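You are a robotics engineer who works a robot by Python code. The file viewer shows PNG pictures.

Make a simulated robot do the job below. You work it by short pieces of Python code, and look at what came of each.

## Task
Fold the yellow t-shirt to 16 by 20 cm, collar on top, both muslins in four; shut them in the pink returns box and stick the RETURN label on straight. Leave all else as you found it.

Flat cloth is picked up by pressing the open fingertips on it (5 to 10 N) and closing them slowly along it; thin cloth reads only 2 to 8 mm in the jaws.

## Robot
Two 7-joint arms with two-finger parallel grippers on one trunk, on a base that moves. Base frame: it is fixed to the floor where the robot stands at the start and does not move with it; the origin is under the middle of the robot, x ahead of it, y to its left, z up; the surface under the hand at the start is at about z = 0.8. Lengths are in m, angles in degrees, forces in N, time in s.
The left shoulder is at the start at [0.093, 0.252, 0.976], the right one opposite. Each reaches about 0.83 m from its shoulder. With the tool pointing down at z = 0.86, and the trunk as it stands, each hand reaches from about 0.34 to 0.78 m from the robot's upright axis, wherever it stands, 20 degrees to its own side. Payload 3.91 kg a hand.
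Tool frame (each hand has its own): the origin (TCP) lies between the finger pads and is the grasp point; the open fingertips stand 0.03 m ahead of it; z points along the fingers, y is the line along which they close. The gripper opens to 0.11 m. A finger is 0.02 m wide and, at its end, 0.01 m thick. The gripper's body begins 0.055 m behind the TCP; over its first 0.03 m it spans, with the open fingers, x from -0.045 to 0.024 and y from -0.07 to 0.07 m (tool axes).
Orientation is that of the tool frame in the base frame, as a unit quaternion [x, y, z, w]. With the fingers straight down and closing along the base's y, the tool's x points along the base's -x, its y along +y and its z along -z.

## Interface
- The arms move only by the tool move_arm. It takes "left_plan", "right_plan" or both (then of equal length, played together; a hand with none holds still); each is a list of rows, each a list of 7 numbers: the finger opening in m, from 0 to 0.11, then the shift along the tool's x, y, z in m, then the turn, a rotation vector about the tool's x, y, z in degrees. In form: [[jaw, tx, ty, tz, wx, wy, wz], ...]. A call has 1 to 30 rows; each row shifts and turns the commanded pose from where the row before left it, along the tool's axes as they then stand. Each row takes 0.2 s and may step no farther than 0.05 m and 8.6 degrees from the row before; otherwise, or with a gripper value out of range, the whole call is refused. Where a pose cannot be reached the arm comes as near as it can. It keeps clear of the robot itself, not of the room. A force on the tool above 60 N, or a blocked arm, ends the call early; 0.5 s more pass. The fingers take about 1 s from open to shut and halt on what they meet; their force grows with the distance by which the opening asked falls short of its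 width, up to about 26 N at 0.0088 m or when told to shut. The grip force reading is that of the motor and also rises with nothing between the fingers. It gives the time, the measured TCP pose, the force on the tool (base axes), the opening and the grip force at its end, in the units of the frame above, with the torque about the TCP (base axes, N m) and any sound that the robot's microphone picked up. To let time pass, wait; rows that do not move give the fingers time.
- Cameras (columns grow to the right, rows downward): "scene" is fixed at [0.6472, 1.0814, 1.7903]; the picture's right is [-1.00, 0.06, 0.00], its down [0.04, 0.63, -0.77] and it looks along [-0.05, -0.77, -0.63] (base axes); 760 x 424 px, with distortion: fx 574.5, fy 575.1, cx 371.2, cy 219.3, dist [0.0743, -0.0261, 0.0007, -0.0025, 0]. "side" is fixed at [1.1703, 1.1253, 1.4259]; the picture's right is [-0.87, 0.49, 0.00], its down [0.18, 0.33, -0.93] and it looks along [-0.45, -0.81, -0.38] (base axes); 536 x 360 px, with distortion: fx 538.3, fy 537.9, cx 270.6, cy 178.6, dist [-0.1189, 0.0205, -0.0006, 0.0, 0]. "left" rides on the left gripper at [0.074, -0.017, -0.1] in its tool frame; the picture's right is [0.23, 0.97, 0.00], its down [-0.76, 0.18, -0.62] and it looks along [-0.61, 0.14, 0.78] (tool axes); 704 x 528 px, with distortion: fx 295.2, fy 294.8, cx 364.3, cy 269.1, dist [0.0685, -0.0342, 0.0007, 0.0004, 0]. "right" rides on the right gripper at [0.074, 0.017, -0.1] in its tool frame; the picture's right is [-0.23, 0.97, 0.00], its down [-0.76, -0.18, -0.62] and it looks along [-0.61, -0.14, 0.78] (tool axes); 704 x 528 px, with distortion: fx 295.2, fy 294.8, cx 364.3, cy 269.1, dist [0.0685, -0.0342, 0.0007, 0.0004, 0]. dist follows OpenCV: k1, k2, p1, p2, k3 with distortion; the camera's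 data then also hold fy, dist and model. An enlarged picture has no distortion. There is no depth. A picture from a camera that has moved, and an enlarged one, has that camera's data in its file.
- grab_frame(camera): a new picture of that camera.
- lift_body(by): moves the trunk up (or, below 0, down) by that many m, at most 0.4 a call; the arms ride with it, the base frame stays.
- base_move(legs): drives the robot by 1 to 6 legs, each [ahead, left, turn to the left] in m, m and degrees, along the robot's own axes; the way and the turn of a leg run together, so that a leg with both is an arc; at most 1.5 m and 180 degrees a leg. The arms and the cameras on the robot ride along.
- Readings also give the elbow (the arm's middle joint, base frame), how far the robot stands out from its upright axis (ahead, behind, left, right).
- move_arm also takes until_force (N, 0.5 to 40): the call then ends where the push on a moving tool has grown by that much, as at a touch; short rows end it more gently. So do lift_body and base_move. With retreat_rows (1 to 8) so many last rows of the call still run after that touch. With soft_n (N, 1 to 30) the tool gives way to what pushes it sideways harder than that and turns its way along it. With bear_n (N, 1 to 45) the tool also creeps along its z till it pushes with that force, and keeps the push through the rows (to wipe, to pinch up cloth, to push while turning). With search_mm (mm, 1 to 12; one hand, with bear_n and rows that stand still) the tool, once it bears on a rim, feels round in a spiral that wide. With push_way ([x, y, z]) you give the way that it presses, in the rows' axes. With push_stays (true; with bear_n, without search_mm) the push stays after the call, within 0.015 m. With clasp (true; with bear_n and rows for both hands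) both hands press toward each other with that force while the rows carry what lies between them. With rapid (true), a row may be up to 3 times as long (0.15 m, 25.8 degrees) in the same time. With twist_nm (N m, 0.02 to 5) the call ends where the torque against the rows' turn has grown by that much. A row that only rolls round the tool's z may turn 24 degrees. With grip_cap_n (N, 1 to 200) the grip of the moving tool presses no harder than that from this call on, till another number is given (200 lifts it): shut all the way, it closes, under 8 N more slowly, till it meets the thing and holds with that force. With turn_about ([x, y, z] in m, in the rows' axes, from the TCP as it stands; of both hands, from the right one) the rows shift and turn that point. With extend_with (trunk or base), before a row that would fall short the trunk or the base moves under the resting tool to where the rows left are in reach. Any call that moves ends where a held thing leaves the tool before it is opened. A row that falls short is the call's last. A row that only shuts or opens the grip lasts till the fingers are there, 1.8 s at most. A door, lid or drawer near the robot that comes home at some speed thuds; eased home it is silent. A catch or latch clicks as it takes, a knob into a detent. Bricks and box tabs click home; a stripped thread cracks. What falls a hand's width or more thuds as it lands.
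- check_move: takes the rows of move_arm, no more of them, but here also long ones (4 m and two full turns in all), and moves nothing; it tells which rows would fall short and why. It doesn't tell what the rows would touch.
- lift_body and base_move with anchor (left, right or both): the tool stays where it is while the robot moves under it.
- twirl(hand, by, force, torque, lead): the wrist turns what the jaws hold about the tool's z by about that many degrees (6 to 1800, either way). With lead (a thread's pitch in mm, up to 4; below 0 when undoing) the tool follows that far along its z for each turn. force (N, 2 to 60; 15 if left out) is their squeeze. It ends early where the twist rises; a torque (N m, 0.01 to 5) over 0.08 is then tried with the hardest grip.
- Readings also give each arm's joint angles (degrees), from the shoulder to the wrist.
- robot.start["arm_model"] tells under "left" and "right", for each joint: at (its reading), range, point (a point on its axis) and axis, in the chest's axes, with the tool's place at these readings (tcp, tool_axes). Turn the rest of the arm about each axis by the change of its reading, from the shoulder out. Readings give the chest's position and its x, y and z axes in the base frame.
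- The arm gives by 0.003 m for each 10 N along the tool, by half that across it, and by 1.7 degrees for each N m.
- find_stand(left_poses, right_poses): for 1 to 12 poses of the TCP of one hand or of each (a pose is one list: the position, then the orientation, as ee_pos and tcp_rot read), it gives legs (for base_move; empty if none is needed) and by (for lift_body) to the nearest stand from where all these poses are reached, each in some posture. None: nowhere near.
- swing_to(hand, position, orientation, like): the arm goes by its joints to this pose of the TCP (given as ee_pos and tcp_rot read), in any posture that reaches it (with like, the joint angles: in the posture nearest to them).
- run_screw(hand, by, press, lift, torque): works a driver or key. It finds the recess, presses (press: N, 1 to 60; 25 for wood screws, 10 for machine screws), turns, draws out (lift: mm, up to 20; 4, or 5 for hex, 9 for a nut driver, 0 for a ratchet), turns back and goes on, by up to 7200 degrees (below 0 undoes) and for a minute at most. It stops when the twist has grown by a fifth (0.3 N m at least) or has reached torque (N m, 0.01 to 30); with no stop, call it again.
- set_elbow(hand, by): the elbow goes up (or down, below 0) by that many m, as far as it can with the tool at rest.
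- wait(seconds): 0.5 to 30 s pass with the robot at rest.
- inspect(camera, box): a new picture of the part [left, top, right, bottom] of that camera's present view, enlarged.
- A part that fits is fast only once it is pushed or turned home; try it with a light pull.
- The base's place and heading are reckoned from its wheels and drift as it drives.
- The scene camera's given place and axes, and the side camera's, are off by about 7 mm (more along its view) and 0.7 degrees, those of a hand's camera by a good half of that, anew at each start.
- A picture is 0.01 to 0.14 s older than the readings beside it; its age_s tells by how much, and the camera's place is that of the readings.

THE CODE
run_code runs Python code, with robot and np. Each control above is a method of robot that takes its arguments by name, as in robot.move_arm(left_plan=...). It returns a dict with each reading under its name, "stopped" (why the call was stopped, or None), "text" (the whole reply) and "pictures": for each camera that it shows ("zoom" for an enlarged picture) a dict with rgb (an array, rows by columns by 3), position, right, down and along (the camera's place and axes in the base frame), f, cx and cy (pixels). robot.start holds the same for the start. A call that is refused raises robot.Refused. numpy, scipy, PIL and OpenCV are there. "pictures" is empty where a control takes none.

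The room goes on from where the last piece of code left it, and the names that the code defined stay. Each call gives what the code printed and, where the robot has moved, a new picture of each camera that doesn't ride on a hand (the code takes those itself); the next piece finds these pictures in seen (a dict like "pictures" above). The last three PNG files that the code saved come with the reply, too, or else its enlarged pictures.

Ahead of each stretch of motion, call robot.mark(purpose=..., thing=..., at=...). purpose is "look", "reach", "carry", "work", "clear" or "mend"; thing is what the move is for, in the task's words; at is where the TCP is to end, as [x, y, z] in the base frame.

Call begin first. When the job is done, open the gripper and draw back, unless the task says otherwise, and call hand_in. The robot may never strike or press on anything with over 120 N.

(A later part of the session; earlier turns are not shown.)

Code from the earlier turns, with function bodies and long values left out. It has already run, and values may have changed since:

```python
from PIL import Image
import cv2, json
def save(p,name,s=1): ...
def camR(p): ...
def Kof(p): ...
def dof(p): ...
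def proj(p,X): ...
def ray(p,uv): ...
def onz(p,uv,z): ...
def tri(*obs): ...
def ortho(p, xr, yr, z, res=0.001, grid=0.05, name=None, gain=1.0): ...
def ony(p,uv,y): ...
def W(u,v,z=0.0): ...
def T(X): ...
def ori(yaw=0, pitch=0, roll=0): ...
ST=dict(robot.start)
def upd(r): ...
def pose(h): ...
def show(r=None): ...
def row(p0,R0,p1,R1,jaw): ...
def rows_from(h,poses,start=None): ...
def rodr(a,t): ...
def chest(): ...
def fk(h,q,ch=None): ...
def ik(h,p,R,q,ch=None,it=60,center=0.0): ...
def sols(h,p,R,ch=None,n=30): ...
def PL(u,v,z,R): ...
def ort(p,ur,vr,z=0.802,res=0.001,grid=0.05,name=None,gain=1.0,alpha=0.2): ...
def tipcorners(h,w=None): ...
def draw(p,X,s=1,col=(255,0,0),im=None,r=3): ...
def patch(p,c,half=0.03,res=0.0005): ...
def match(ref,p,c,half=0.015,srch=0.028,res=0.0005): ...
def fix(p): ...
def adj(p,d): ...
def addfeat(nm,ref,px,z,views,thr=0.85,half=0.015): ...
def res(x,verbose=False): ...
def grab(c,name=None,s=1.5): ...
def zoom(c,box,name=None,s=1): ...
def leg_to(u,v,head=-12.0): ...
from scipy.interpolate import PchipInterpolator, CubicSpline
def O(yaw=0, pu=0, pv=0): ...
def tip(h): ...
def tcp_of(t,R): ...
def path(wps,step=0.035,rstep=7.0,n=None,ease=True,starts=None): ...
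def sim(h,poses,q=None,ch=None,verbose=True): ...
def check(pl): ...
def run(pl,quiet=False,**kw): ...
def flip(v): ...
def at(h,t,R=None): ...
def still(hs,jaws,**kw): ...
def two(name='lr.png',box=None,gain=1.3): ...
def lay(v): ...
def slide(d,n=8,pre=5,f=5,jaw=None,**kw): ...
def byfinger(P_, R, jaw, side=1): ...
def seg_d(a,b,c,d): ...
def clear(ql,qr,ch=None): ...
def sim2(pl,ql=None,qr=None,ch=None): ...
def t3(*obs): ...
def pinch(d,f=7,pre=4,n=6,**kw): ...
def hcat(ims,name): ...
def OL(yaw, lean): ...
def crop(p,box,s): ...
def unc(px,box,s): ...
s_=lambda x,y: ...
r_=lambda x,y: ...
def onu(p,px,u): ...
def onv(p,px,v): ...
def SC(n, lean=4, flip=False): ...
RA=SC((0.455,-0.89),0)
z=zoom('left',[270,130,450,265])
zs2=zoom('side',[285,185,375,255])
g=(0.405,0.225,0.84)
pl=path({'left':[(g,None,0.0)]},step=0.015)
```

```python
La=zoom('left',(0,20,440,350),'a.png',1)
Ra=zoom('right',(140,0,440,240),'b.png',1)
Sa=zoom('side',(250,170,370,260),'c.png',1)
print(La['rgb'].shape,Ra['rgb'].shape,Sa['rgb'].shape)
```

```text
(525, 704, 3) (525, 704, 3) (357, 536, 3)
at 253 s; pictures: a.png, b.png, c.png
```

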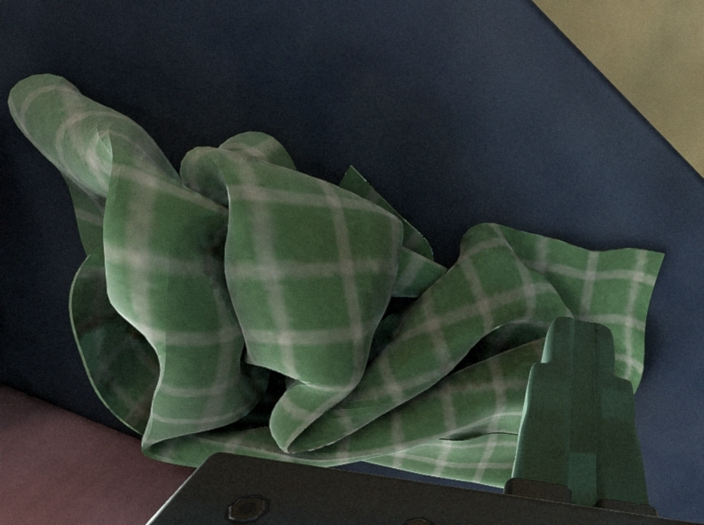

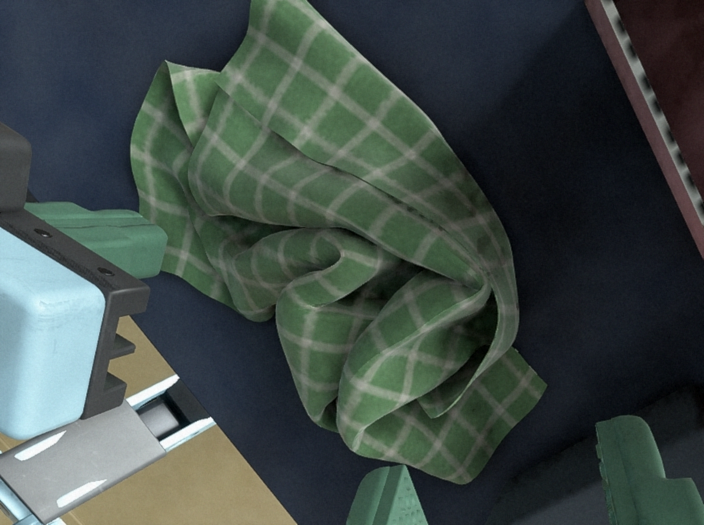

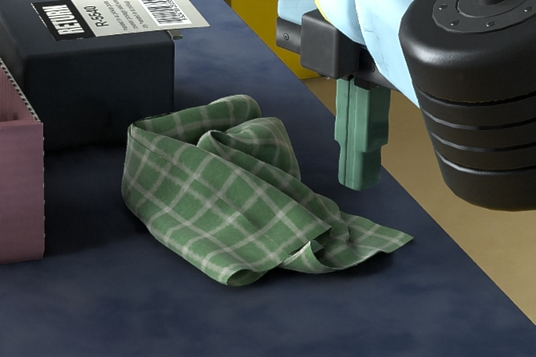

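```python
A=t3((La,(664,253)),(Sa,(414,238)))
print('A onz',T(onz(La,(664,253),0.801)),T(onz(Sa,(414,238),0.801)))
D=t3((Ra,(221,80)),(Sa,(331,229)))
for nm,px in [('ridge end',(485,224)),('edge mid',(600,250)),('edge side',(640,380))]:
    print(nm,T(onz(La,px,0.805)).round(4))
i1=ort(La,(0.33,0.56),(0.04,0.30),z=0.805,res=0.0004,grid=0.02,gain=1.5)
i2=ort(Ra,(0.33,0.56),(0.04,0.30),z=0.805,res=0.0004,grid=0.02,gain=1.5)
hcat([i1,i2],'o.png')
print([k for k in ST if 'torque' in k], ST['left_torque'] if 'left_torque' in ST else None)
```

```text
[0.3704 0.2407 0.7993] [0.0017, 0.0017]
A onz [0.37156234 0.23929567 0.801     ] [0.37020117 0.24437154 0.801     ]
[0.4492 0.2564 0.8177] [0.0161, 0.0161]
ridge end [0.4033 0.1832 0.805 ]
edge mid [0.3848 0.2195 0.805 ]
edge side [0.4166 0.2703 0.805 ]
['left_wrist_torque', 'right_wrist_torque'] None
at 253 s; pictures: o.png
```

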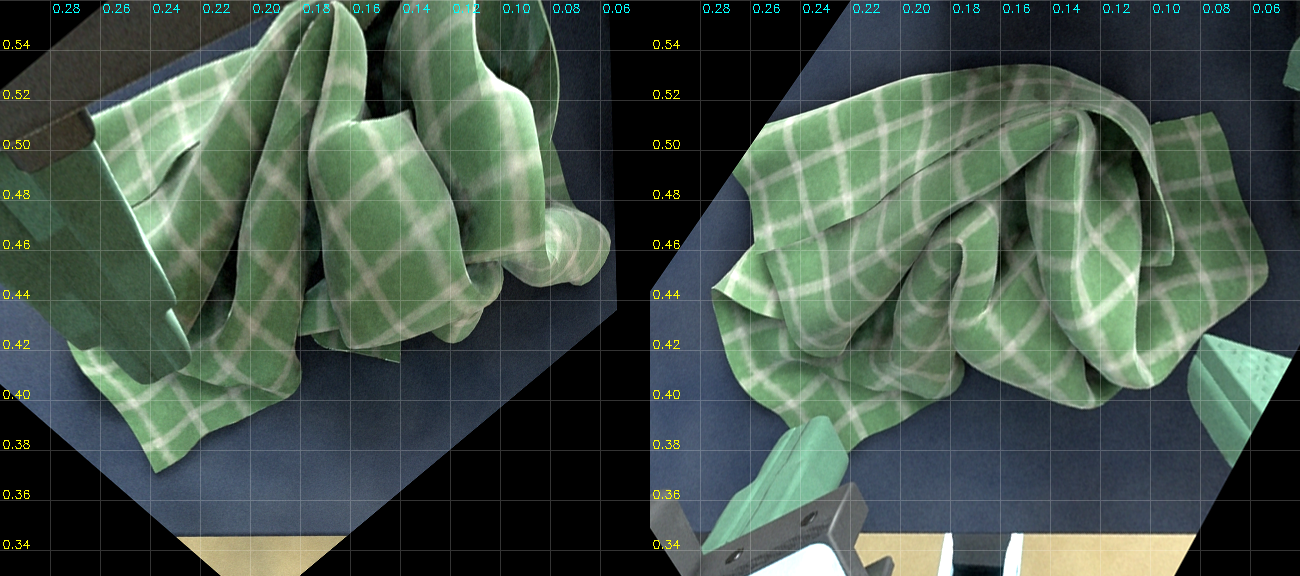

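```python
Lb=zoom('left',(0,40,200,330),None,1)
Rb=zoom('right',(250,110,390,230),None,1)
Sb=zoom('side',(268,186,328,226),None,1)
for p,n in((Lb,'a.png'),(Rb,'b.png'),(Sb,'c.png')):
    Image.fromarray(np.clip(p['rgb']*1.6,0,255).astype(np.uint8)).resize((int(p['rgb'].shape[1]*1.5),int(p['rgb'].shape[0]*1.5)),Image.BICUBIC).save(n)
print(ST['left_wrist_torque'],ST['left_force'])
```

```text
[-0.05, 0.0, 0.0] [0.0, 0.3, 0.4]
at 253 s; pictures: a.png, b.png, c.png
```

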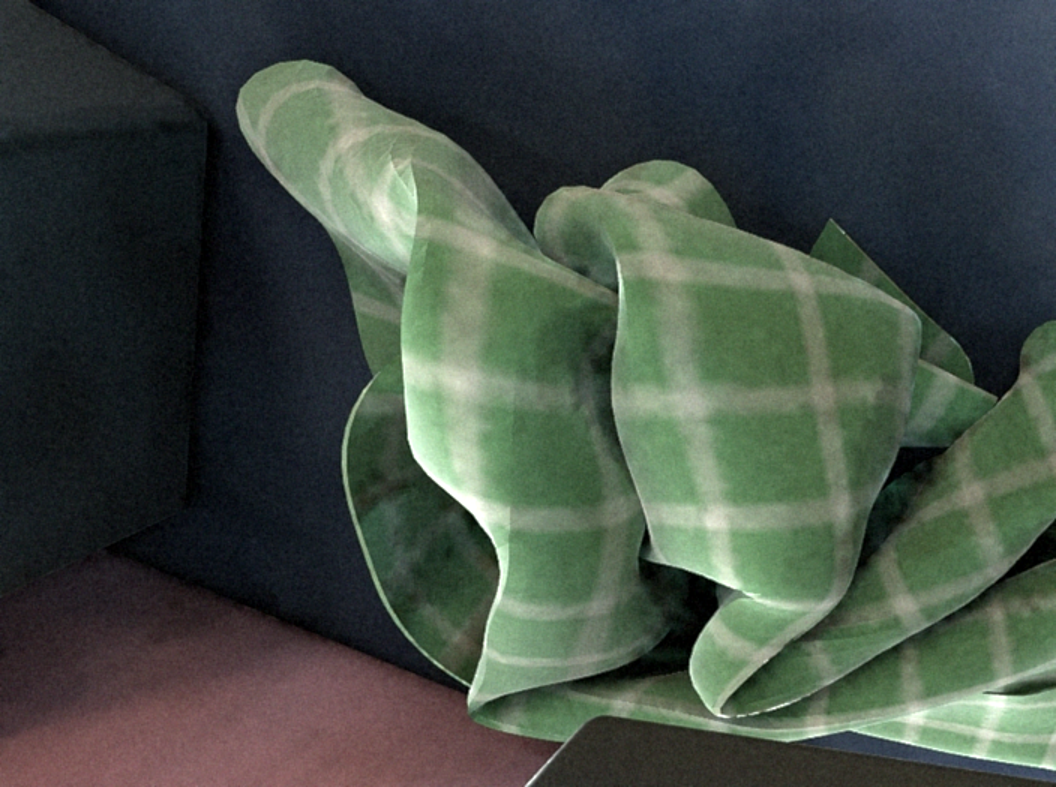

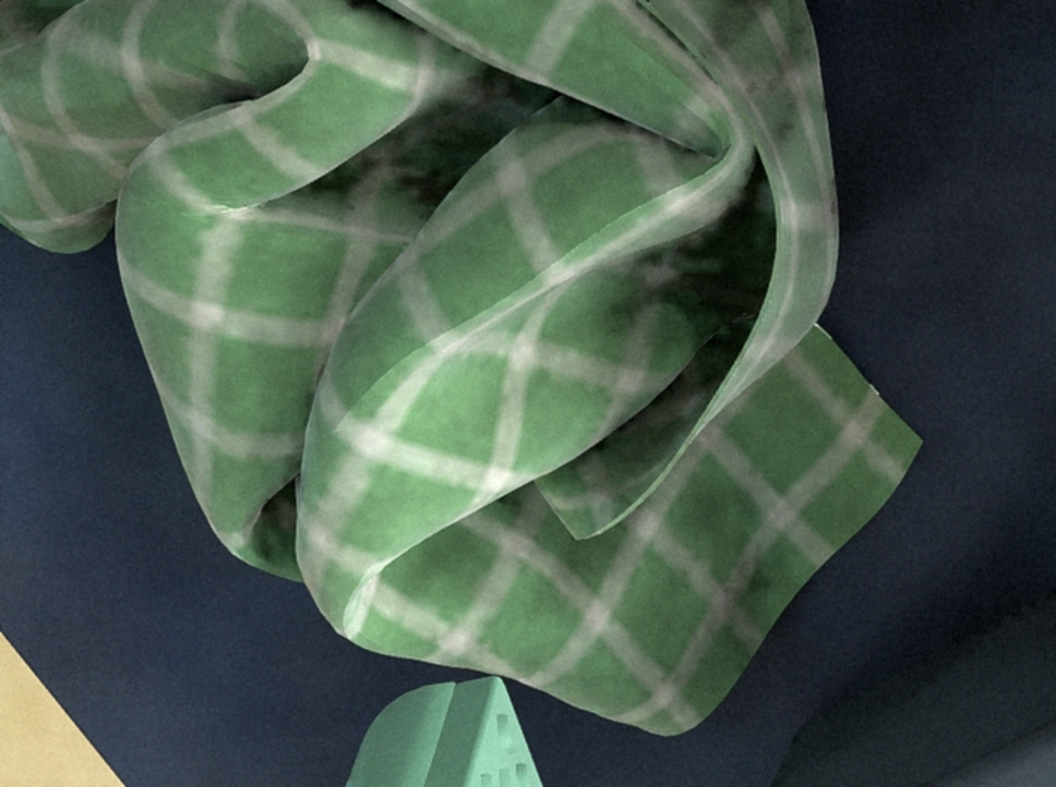

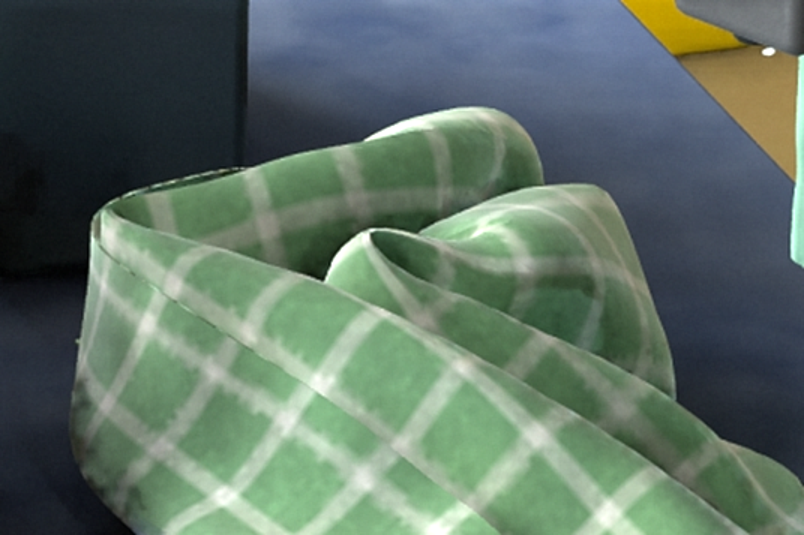

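```python
def ray(p,px):
    a=onz(p,px,0.70); o=np.array(p['position']); d=a-o; return o,d/np.linalg.norm(d)
def match_curve(pa,pxs,pb,curve,zs=np.arange(0.795,0.90,0.0005)):
    c=np.array(curve,float); s=np.r_[0,np.cumsum(np.linalg.norm(np.diff(c,axis=0),axis=1))]
    cc=PchipInterpolator(s,c)(np.linspace(0,s[-1],400)); out=[]
    for px in pxs:
        X=np.array([onz(pa,px,z) for z in zs]); uv=proj(pb,X)
        d=np.linalg.norm(uv[:,None]-cc[None],axis=2).min(1); i=d.argmin(); print(px,T(X[i]).round(4),'px err %.1f'%d[i],uv[i].round()); out.append(T(X[i]))
    return np.array(out)
k=1/1.5
cur=np.array([(392,362),(375,378),(350,415),(343,460),(352,520),(372,575),(420,650),(470,685)])*k
E=match_curve(Rb,[tuple(np.array(p)*k) for p in [(578,538),(610,522),(640,500),(700,430),(735,370),(765,300),(778,230)]],Lb,cur)
cur2=np.array([(415,170),(415,230),(403,320),(408,440),(470,505),(498,550),(490,620),(470,700)])*k
E2=match_curve(Rb,[tuple(np.array(p)*k) for p in [(375,570),(440,525),(535,480),(620,425),(690,355)]],Lb,cur2)
print(t3((Rb,(921*k,440*k)),(Sb,(78*k,342*k))))
```

```text
Traceback (most recent call last):
  File "code6", line 19, in onz
    d=ray(p,uv); t=(z-p['position'][2])/d[:,2]; r=p['position']+d*t[:,None]
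  File "code95", line 2, in ray
    a=onz(p,px,0.70); o=np.array(p['position']); d=a-o; return o,d/np.linalg.norm(d)
  File "code6", line 19, in onz
    d=ray(p,uv); t=(z-p['position'][2])/d[:,2]; r=p['position']+d*t[:,None]
  File "code95", line 2, in ray
    a=onz(p,px,0.70); o=np.array(p['position']); d=a-o; return o,d/np.linalg.norm(d)
RecursionError: maximum recursion depth exceeded
at 253 s; pictures: none, as the robot has not moved
```

```python
import linecache
def ray(p,uv):
    n=cv2.undistortPointsIter(np.array(uv,float).reshape(-1,1,2),Kof(p),dof(p),None,None,(3,50,1e-9)).reshape(-1,2)
    d=np.c_[n,np.ones(len(n))]@camR(p); return d/np.linalg.norm(d,axis=1)[:,None]
k=1/1.5
cur=np.array([(392,362),(375,378),(350,415),(343,460),(352,520),(372,575),(420,650),(470,685)])*k
E=match_curve(Rb,[tuple(np.array(p)*k) for p in [(578,538),(610,522),(640,500),(700,430),(735,370),(765,300),(778,230)]],Lb,cur)
print()
cur2=np.array([(415,170),(415,230),(403,320),(408,440),(470,505),(498,550),(490,620),(470,700)])*k
E2=match_curve(Rb,[tuple(np.array(p)*k) for p in [(375,570),(440,525),(535,480),(620,425),(690,355),(350,425),(450,350),(560,280),(700,195)]],Lb,cur2)
print(t3((Rb,(921*k,440*k)),(Sb,(78*k,342*k))))
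print(T(np.array(Rb['position'])),T(np.array(Lb['position'])))
```

```text
(np.float64(385.3333333333333), np.float64(358.66666666666663)) [0.467  0.0948 0.835 ] px err 32.8 [236. 219.]
(np.float64(406.66666666666663), np.float64(348.0)) [0.4716 0.0939 0.8315] px err 23.3 [242. 227.]
(np.float64(426.66666666666663), np.float64(333.3333333333333)) [0.4767 0.0939 0.828 ] px err 9.1 [252. 237.]
(np.float64(466.66666666666663), np.float64(286.66666666666663)) [0.495  0.0989 0.8395] px err 0.9 [228. 318.]
(np.float64(490.0), np.float64(246.66666666666666)) [0.5052 0.1035 0.842 ] px err 0.5 [237. 358.]
(np.float64(510.0), np.float64(200.0)) [0.5148 0.1094 0.8435] px err 0.4 [254. 394.]
(np.float64(518.6666666666666), np.float64(153.33333333333331)) [0.522  0.1163 0.8455] px err 0.3 [273. 425.]

(np.float64(250.0), np.float64(380.0)) [0.4412 0.1084 0.8485] px err 0.7 [273. 187.]
(np.float64(293.3333333333333), np.float64(350.0)) [0.4543 0.1086 0.8475] px err 0.2 [269. 234.]
(np.float64(356.66666666666663), np.float64(320.0)) [0.4688 0.106  0.841 ] px err 0.1 [270. 263.]
(np.float64(413.3333333333333), np.float64(283.3333333333333)) [0.4839 0.1057 0.837 ] px err 0.9 [273. 299.]
(np.float64(460.0), np.float64(236.66666666666666)) [0.4967 0.1081 0.829 ] px err 0.4 [299. 323.]
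(np.float64(233.33333333333331), np.float64(283.3333333333333)) [0.4592 0.1274 0.8635] px err 1.1 [307. 331.]
(np.float64(300.0), np.float64(233.33333333333331)) [0.4745 0.128  0.854 ] px err 0.4 [329. 356.]
(np.float64(373.3333333333333), np.float64(186.66666666666666)) [0.4919 0.1273 0.8475] px err 0.4 [331. 384.]
(np.float64(466.66666666666663), np.float64(130.0)) [0.514  0.1259 0.841 ] px err 0.6 [327. 416.]
[0.5128 0.0744 0.7961] [0.0005, 0.0005]
[0.51282754 0.07444975 0.7961    ]
[0.58884617 0.12287759 1.13512251] [0.34320247 0.17783578 0.96592342]
at 253 s; pictures: none, as the robot has not moved
```

```python
Rr=O(-167,0,6); Rl=O(-90,0,-12)
gR=np.array([0.4945,0.086,0.862]); gL=(0.44,0.36,0.90)
pl=path({'right':[((0.505,0.088,0.92),O(-155,0,8),0.03),(gR,Rr,0.03)],'left':[((0.425,0.31,0.89),O(-55,0,-8),0.03),(gL,Rl,0.04)]},step=0.03,rstep=7.5)
print(len(pl['left'])); A_,B_=sim2(pl); check(pl)
```

```text
18
left maxerr 0.0000 at 10 min margin 17 at 17 qmin [ 99.  -2. -98. 104.  73. -91.   7.] qmax [112.  30. -93. 127.  82. -76. 130.] elbow zmin 1.06
right maxerr 0.0000 at 10 min margin 20 at 15 qmin [103.  57. -92. 112. -98.  79. -12.] qmax [125.  60. -88. 124. -74.  86.  52.] elbow zmin 1.11
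clear min 0.090 at 0 of 18
every row is in reach
at 253 s; pictures: scene, side
```

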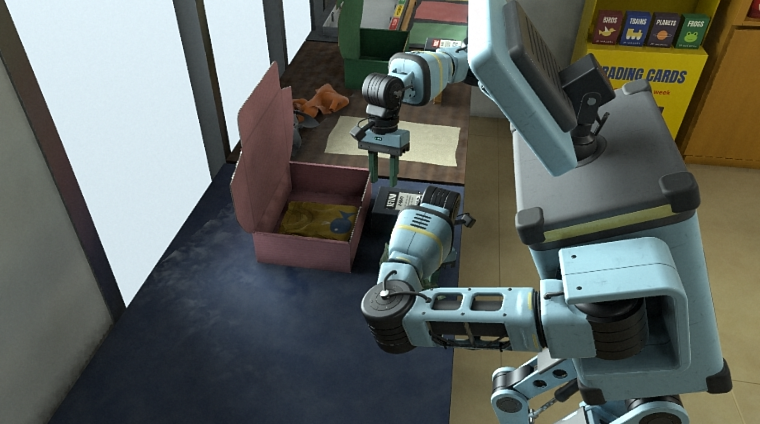

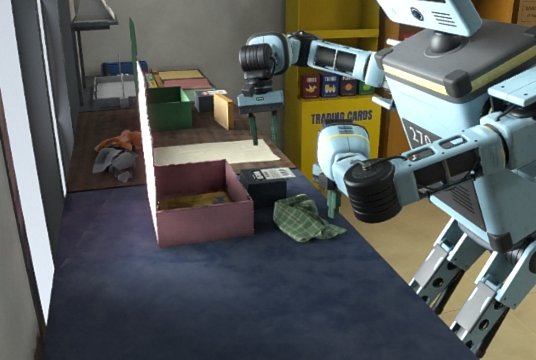

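```python
print(T(onz(Lb,(206*k,120*k),0.80)),T(onz(Lb,(187*k,500*k),0.80)))
Rf=grab('right')
ort(Rf,(0.40,0.64),(-0.10,0.16),z=0.873,res=0.0004,grid=0.02,name='o.png',gain=2.0);
```

```text
[0.47291913 0.04826008 0.8       ] [0.57353682 0.04664706 0.8       ]
at 253 s; pictures: o.png
```

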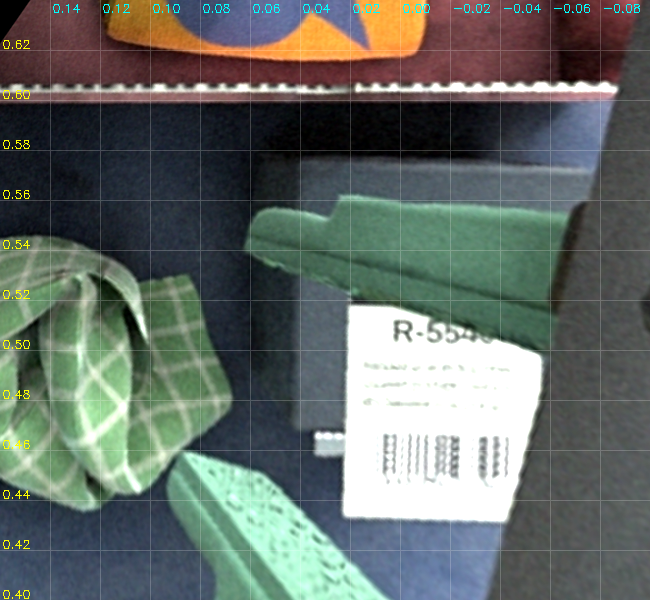

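```python
Rr=O(-167,0,3); gR=np.array([0.494,0.089,0.858])
pl=path({'right':[((0.505,0.089,0.915),O(-155,0,6),0.026),(gR,Rr,0.024)],'left':[((0.425,0.31,0.89),O(-55,0,-8),0.03),(gL,Rl,0.04)]},step=0.03,rstep=7.5)
robot.mark(purpose='reach',thing='green muslin corner',at=at('right',gR,Rr))
r=run(pl)
L=grab('left'); R=zoom('right',(200,100,480,310))
hcat([np.clip(L['rgb']*1.5,0,255).astype(np.uint8),np.clip(R['rgb']*1.5,0,255).astype(np.uint8)],'lr.png')
```

```text
>> ["left joints allow a turn about the tool's z of: [180.0, -170.0]", "right joints allow a turn about the tool's z of: [110.0, -220.0]"]
t 257.0 stopped None base [0.1508, 0.2941, -11.5]
  left tcp(uvz) [0.4392 0.3668 0.929 ] tip [0.4391 0.3605 0.8997] zax [-0.   -0.21 -0.98] yax [ 1.  0. -0.] F [-0.4  0.   0. ] jaw 0.039 0.0 q [107, 30, -90, 127, 81, -79, 7]
  right tcp(uvz) [0.4942 0.0871 0.8881] tip [0.4941 0.0887 0.8581] zax [-0.    0.06 -1.  ] yax [ 0.23 -0.97 -0.06] F [ 0.3 -0.  -0.1] jaw 0.0242 0.1 q [116, 56, -106, 124, -97, 74, 56]
at 257 s; pictures: scene, side, lr.png
```

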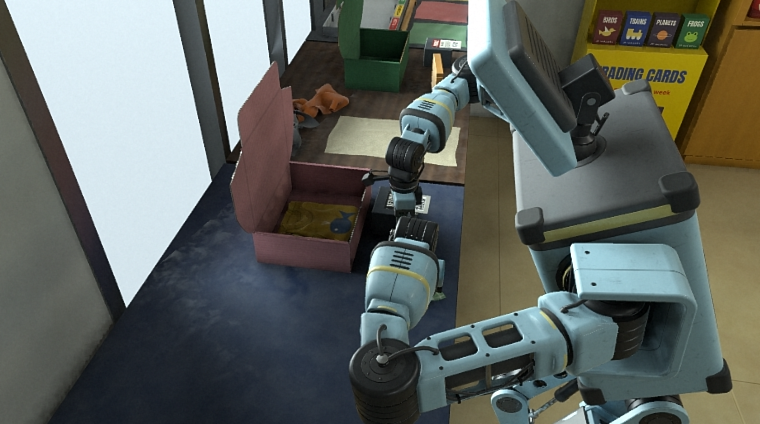

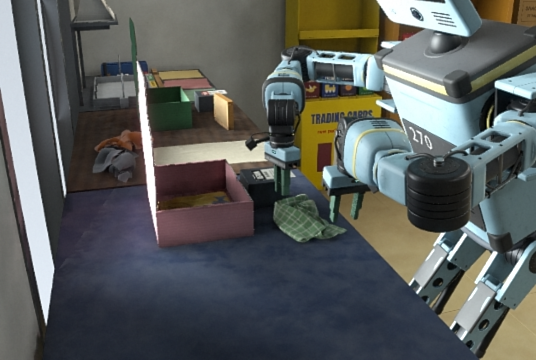

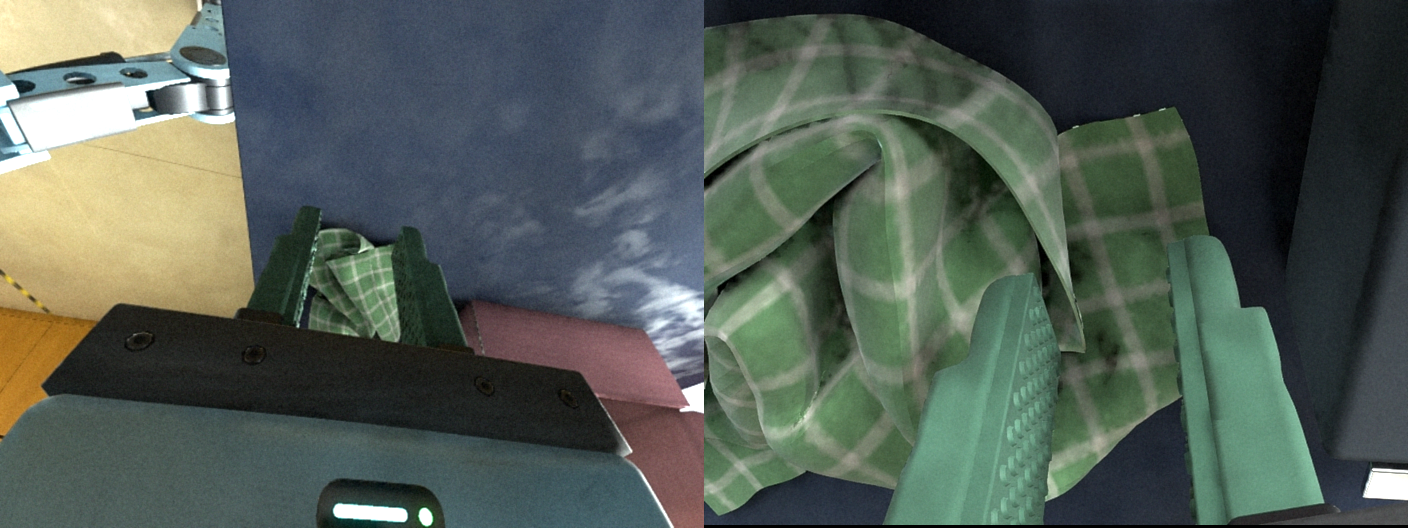

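```python
C=t3((Rb,(578*k,538*k)),(R,(381,351)))
cur=np.array([(381,351),(379,320),(372,300),(355,268),(330,230),(300,185),(265,150),(220,122)])
E=match_curve(Rb,[tuple(np.array(p)*k) for p in [(610,522),(640,500),(700,430),(735,370),(765,300),(778,230)]],R,cur)
p_,R_=pose('right')
for s in(-1,1):
    for x in(0.01,-0.01):
        X=p_+R_.apply([x,s*0.0121,0.03]); print(s,x,T(X).round(4),proj(R,X).round())
```

```text
[0.4679 0.0952 0.8371] [0.0002, 0.0002]
(np.float64(406.66666666666663), np.float64(348.0)) [0.4755 0.0948 0.8415] px err 0.1 [380. 335.]
(np.float64(426.66666666666663), np.float64(333.3333333333333)) [0.482  0.0953 0.8425] px err 0.4 [377. 313.]
(np.float64(466.66666666666663), np.float64(286.66666666666663)) [0.498  0.0997 0.849 ] px err 0.1 [350. 260.]
(np.float64(490.0), np.float64(246.66666666666666)) [0.5079 0.1042 0.8515] px err 0.2 [322. 218.]
(np.float64(510.0), np.float64(200.0)) [0.5169 0.1098 0.8515] px err 0.3 [288. 171.]
(np.float64(518.6666666666666), np.float64(153.33333333333331)) [0.5239 0.1164 0.8535] px err 0.4 [244. 135.]
-1 0.01 [0.5011 0.1028 0.8589] [326. 269.]
-1 -0.01 [0.4816 0.0983 0.8587] [355. 355.]
1 0.01 [0.5065 0.0792 0.8576] [452. 241.]
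1 -0.01 [0.4871 0.0747 0.8574] [471. 331.]
at 257 s; pictures: none, as the robot has not moved
```

```python
g=(0.489,0.086,0.824)
robot.mark(purpose='reach',thing='green muslin corner',at=at('right',g))
pl=path({'right':[((0.4895,0.0885,0.841),None,0.024),(g,None,0.022)]},step=0.008)
r=run(pl,quiet=True)
R=zoom('right',(200,100,480,310),'a.png')
r=pinch({'right':(0,0,0)},f=0,n=4)
R2=zoom('right',(200,100,480,310),'b.png')
```

```text
>> ["right joints allow a turn about the tool's z of: [110.0, -230.0]"]
t 260.5 stopped None base [0.1508, 0.2942, -11.5]
  left tcp(uvz) [0.4391 0.3668 0.9289] tip [0.439  0.3605 0.8996] zax [-0.   -0.21 -0.98] yax [ 1.    0.01 -0.01] F [-0.4  0.2  0. ] jaw 0.039 0.0 q [107, 30, -90, 127, 81, -79, 7]
  right tcp(uvz) [0.4893 0.084  0.8536] tip [0.4893 0.0857 0.8236] zax [-0.    0.06 -1.  ] yax [ 0.22 -0.97 -0.06] F [ 0.1 -0.2  0. ] jaw 0.0 18.6 q [113, 56, -109, 123, -101, 70, 56]
at 261 s; pictures: scene, side, a.png, b.png
```

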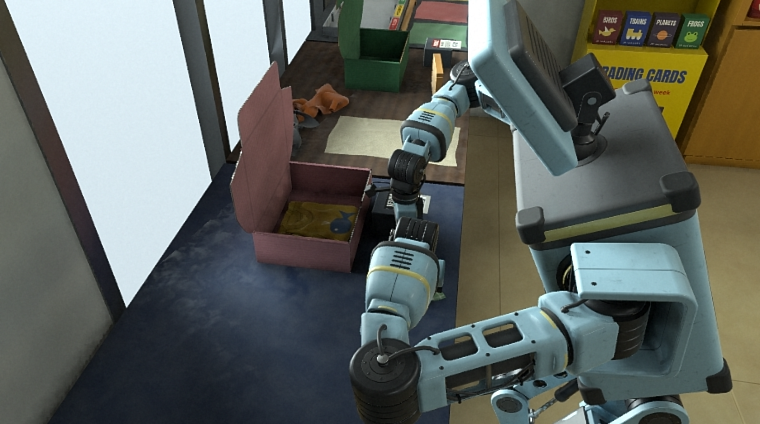

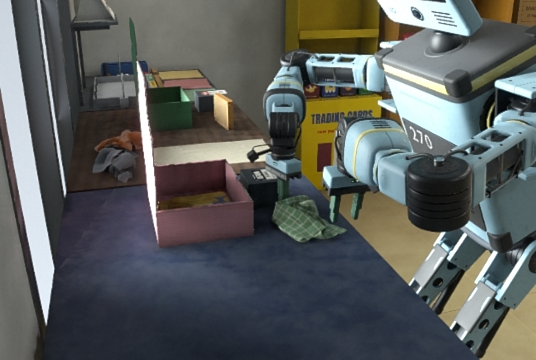

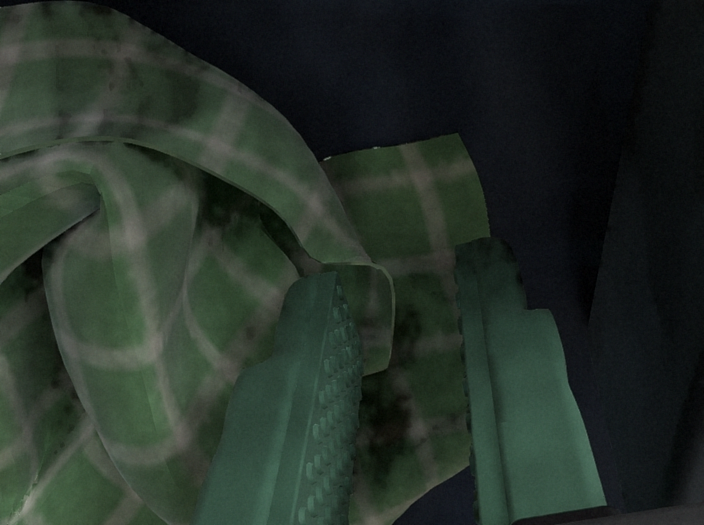

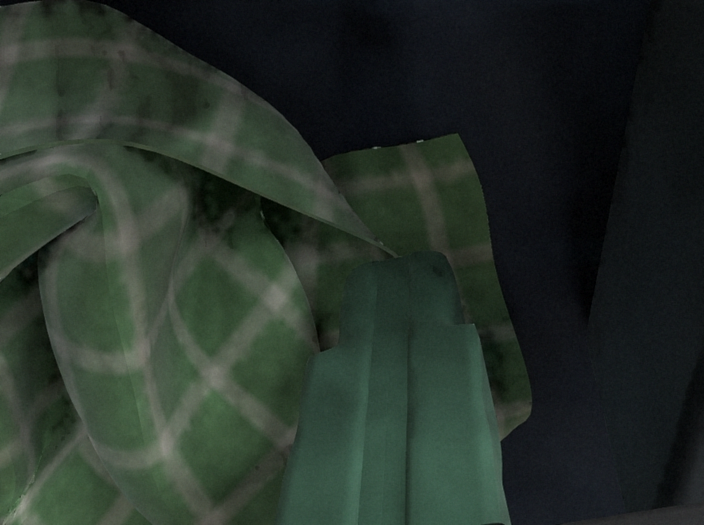

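```python
g=(0.485,0.10,0.90); Rr=O(-145,0,6)
robot.mark(purpose='work',thing='green muslin',at=at('right',g,Rr))
pl=path({'right':[((0.488,0.089,0.855),O(-162,0,4),0.0),(g,Rr,0.0)]},step=0.015,rstep=5)
r=run(pl)
L=zoom('left',(230,150,490,345)); R=zoom('right',(130,20,550,335))
hcat([np.clip(L['rgb']*1.5,0,255).astype(np.uint8),np.clip(R['rgb']*1.5,0,255).astype(np.uint8)],'lr.png')
Sa=zoom('side',(240,150,390,250),'c.png',1.5)
```

```text
>> ["right joints allow a turn about the tool's z of: [130.0, -200.0]"]
t 262.6 stopped None base [0.1508, 0.2942, -11.5]
  left tcp(uvz) [0.4391 0.3668 0.9288] tip [0.439  0.3605 0.8995] zax [-0.   -0.21 -0.98] yax [ 1.    0.01 -0.01] F [-0.2  0.2 -0.1] jaw 0.039 0.0 q [107, 30, -90, 127, 81, -79, 7]
  right tcp(uvz) [0.4848 0.0973 0.9299] tip [0.4847 0.1004 0.9001] zax [-0.    0.1  -0.99] yax [ 0.58 -0.81 -0.09] F [ 0.1 -0.4 -0.1] jaw 0.0 18.6 q [121, 58, -104, 127, -91, 75, 34]
at 263 s; pictures: scene, side, lr.png, c.png
```

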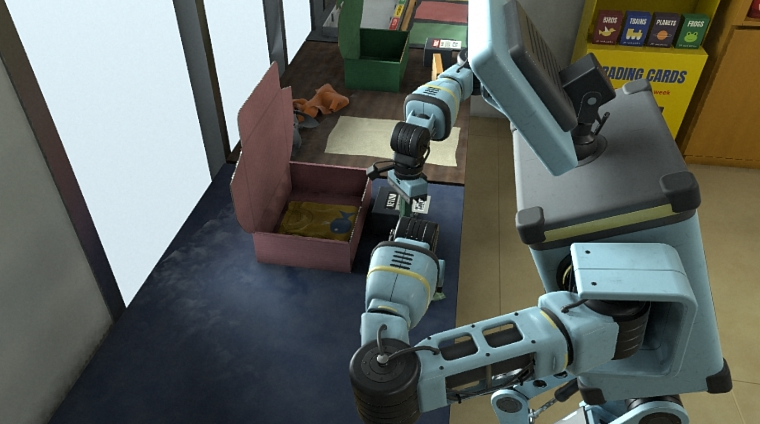

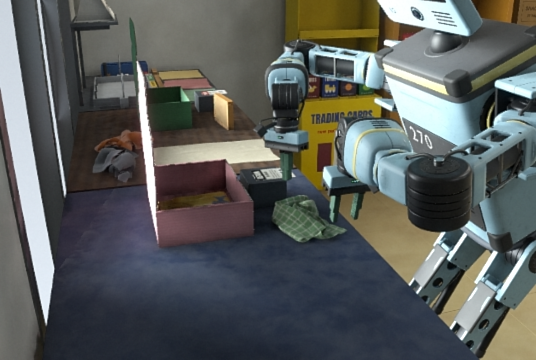

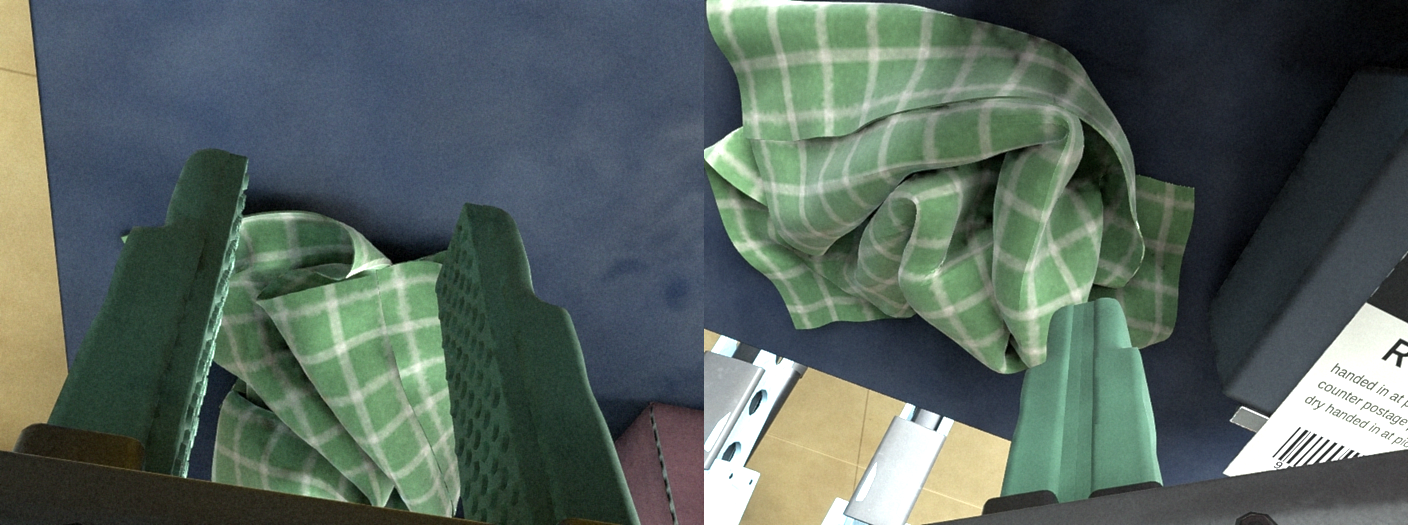

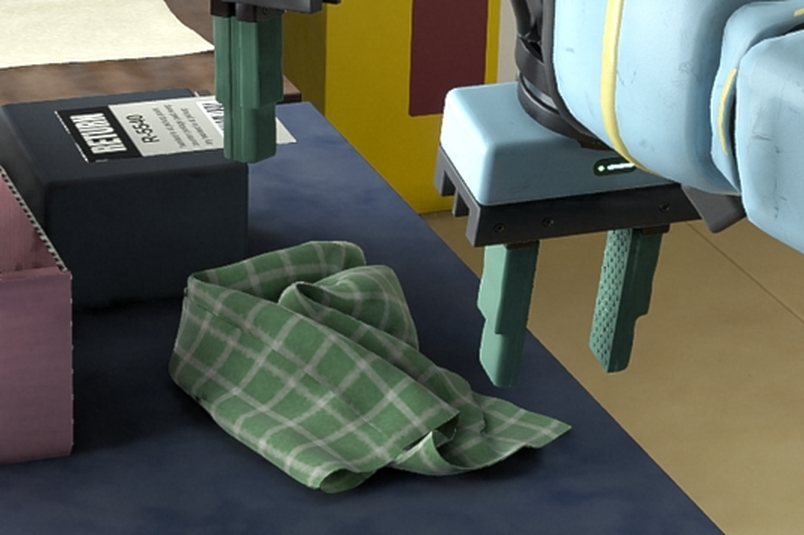

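```python
La=zoom('left',(305,215,415,335)); Ra=zoom('right',(110,0,330,165)); Sa=zoom('side',(285,205,350,248))
for p,n in((La,'a.png'),(Ra,'b.png'),(Sa,'c.png')):
    Image.fromarray(np.clip(p['rgb']*1.6,0,255).astype(np.uint8)).resize((int(p['rgb'].shape[1]*1.5),int(p['rgb'].shape[0]*1.5)),Image.BICUBIC).save(n)
```

```text
at 263 s; pictures: a.png, b.png, c.png
```

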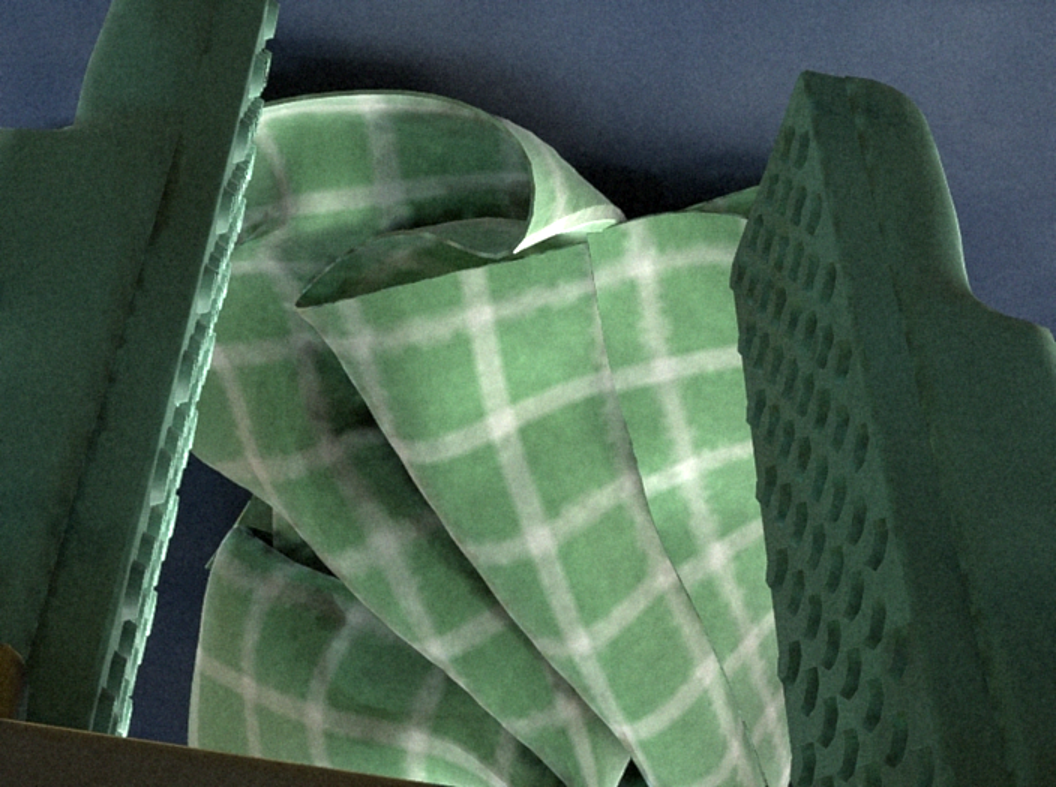

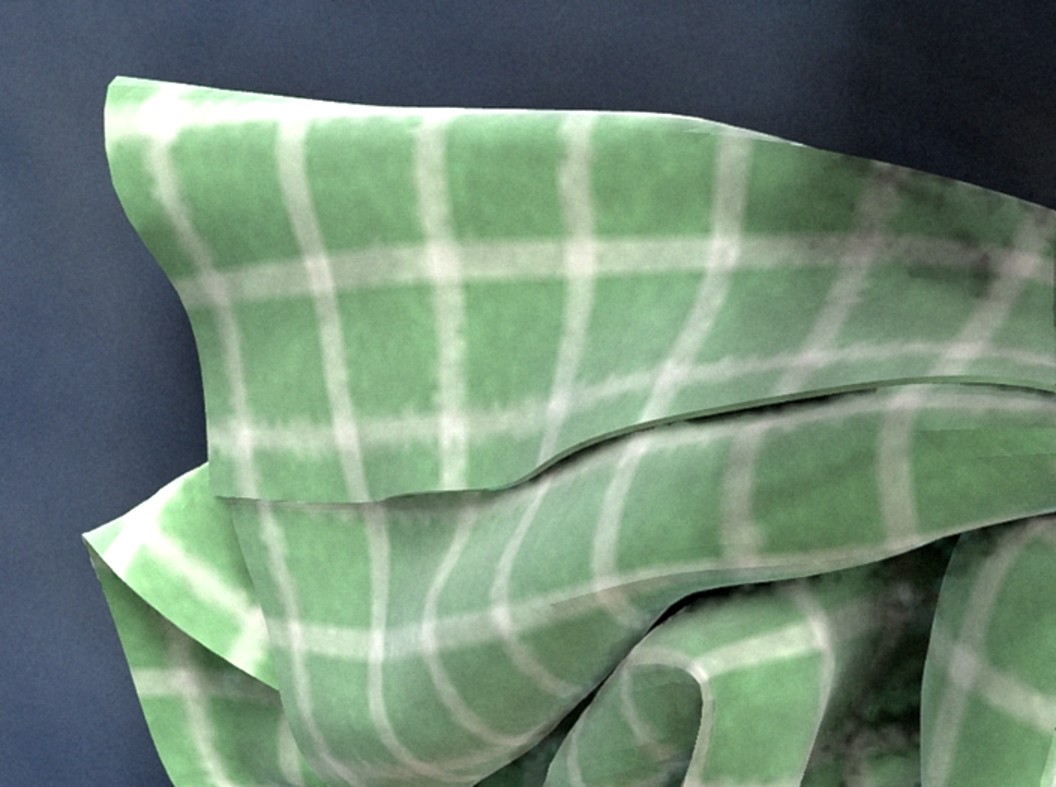

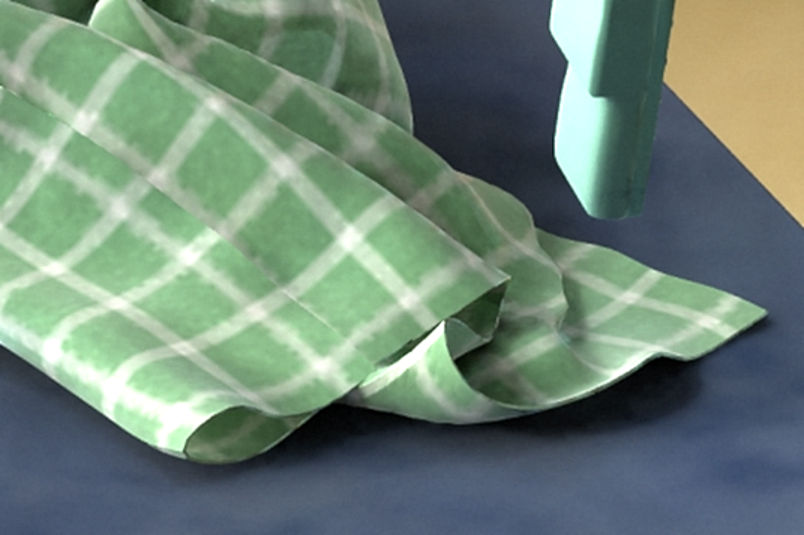

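```python
Rb2=zoom('right',(310,70,450,230)); Sb2=zoom('side',(262,186,322,226)); Sc=zoom('scene',(370,180,450,260))
for p,n in((Rb2,'a.png'),(Sb2,'b.png')):
    Image.fromarray(np.clip(p['rgb']*1.9,0,255).astype(np.uint8)).resize((int(p['rgb'].shape[1]*1.5),int(p['rgb'].shape[0]*1.5)),Image.BICUBIC).save(n)
print(T(np.array(Rb2['position'])))
for X in [(0.4679,0.0952,0.8371),(0.482,0.0953,0.8425),(0.498,0.0997,0.849),(0.5079,0.1042,0.8515),(0.5128,0.0744,0.80)]: print((proj(Rb2,W(*X))*1.5).round())
```

```text
[0.55370003 0.11272542 1.02999984]
[469. 645.]
[506. 570.]
[521. 458.]
[519. 368.]
[744. 326.]
at 263 s; pictures: a.png, b.png
```

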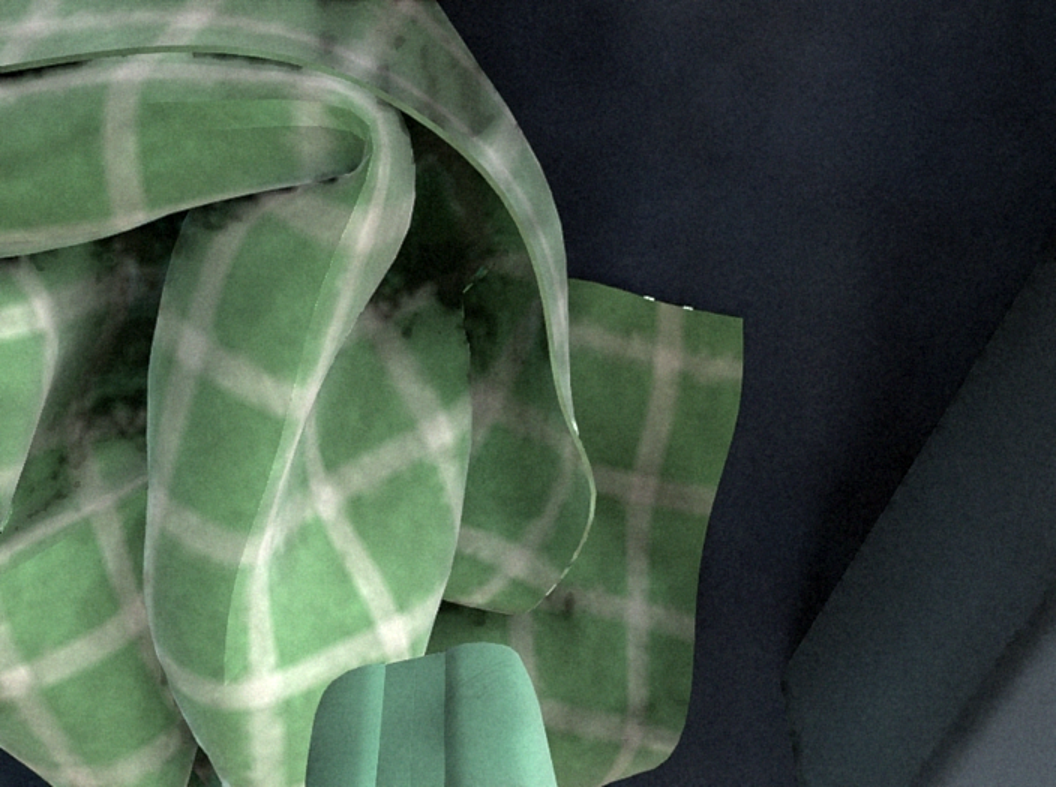

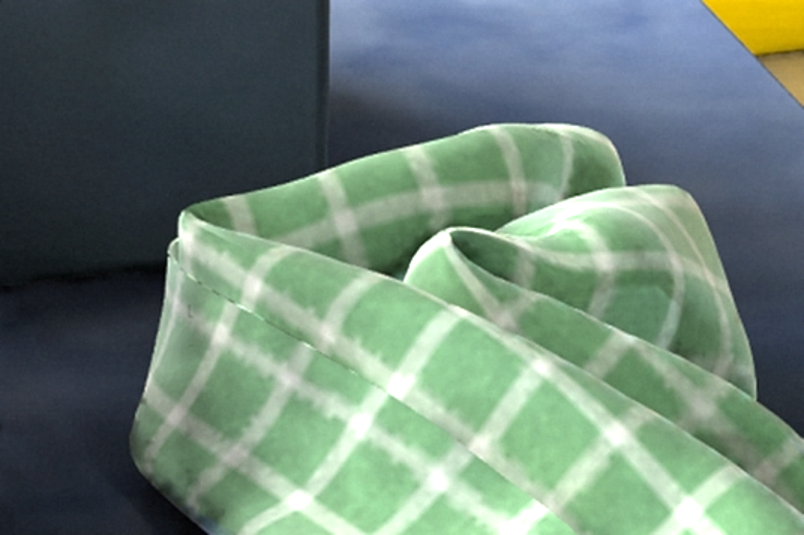

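```python
Rr=O(-178,0,0); gR=np.array([0.488,0.087,0.858])
robot.mark(purpose='mend',thing='green muslin corner',at=at('right',gR,Rr))
pl=path({'right':[(gR,Rr,0.03)]},step=0.02,rstep=7)
r=run(pl)
Rb3=zoom('right',(230,110,450,275)); p=Rb3
Image.fromarray(np.clip(p['rgb']*1.9,0,255).astype(np.uint8)).resize((int(p['rgb'].shape[1]*1.5),int(p['rgb'].shape[0]*1.5)),Image.BICUBIC).save('a.png')
```

```text
>> ["right joints allow a turn about the tool's z of: [100.0, -240.0]"]
t 264.6 stopped None base [0.1508, 0.2942, -11.5]
  left tcp(uvz) [0.4391 0.3667 0.929 ] tip [0.4389 0.3604 0.8997] zax [-0.   -0.21 -0.98] yax [ 1.    0.01 -0.01] F [-0.2 -0.   0.3] jaw 0.039 0.1 q [107, 30, -90, 127, 81, -79, 7]
  right tcp(uvz) [0.4875 0.087  0.8883] tip [0.4875 0.087  0.8583] zax [ 0. -0. -1.] yax [ 0.03 -1.    0.  ] F [ 0.3 -0.3  0.2] jaw 0.0307 0.1 q [118, 55, -108, 125, -98, 76, 70]
at 265 s; pictures: scene, side, a.png
```

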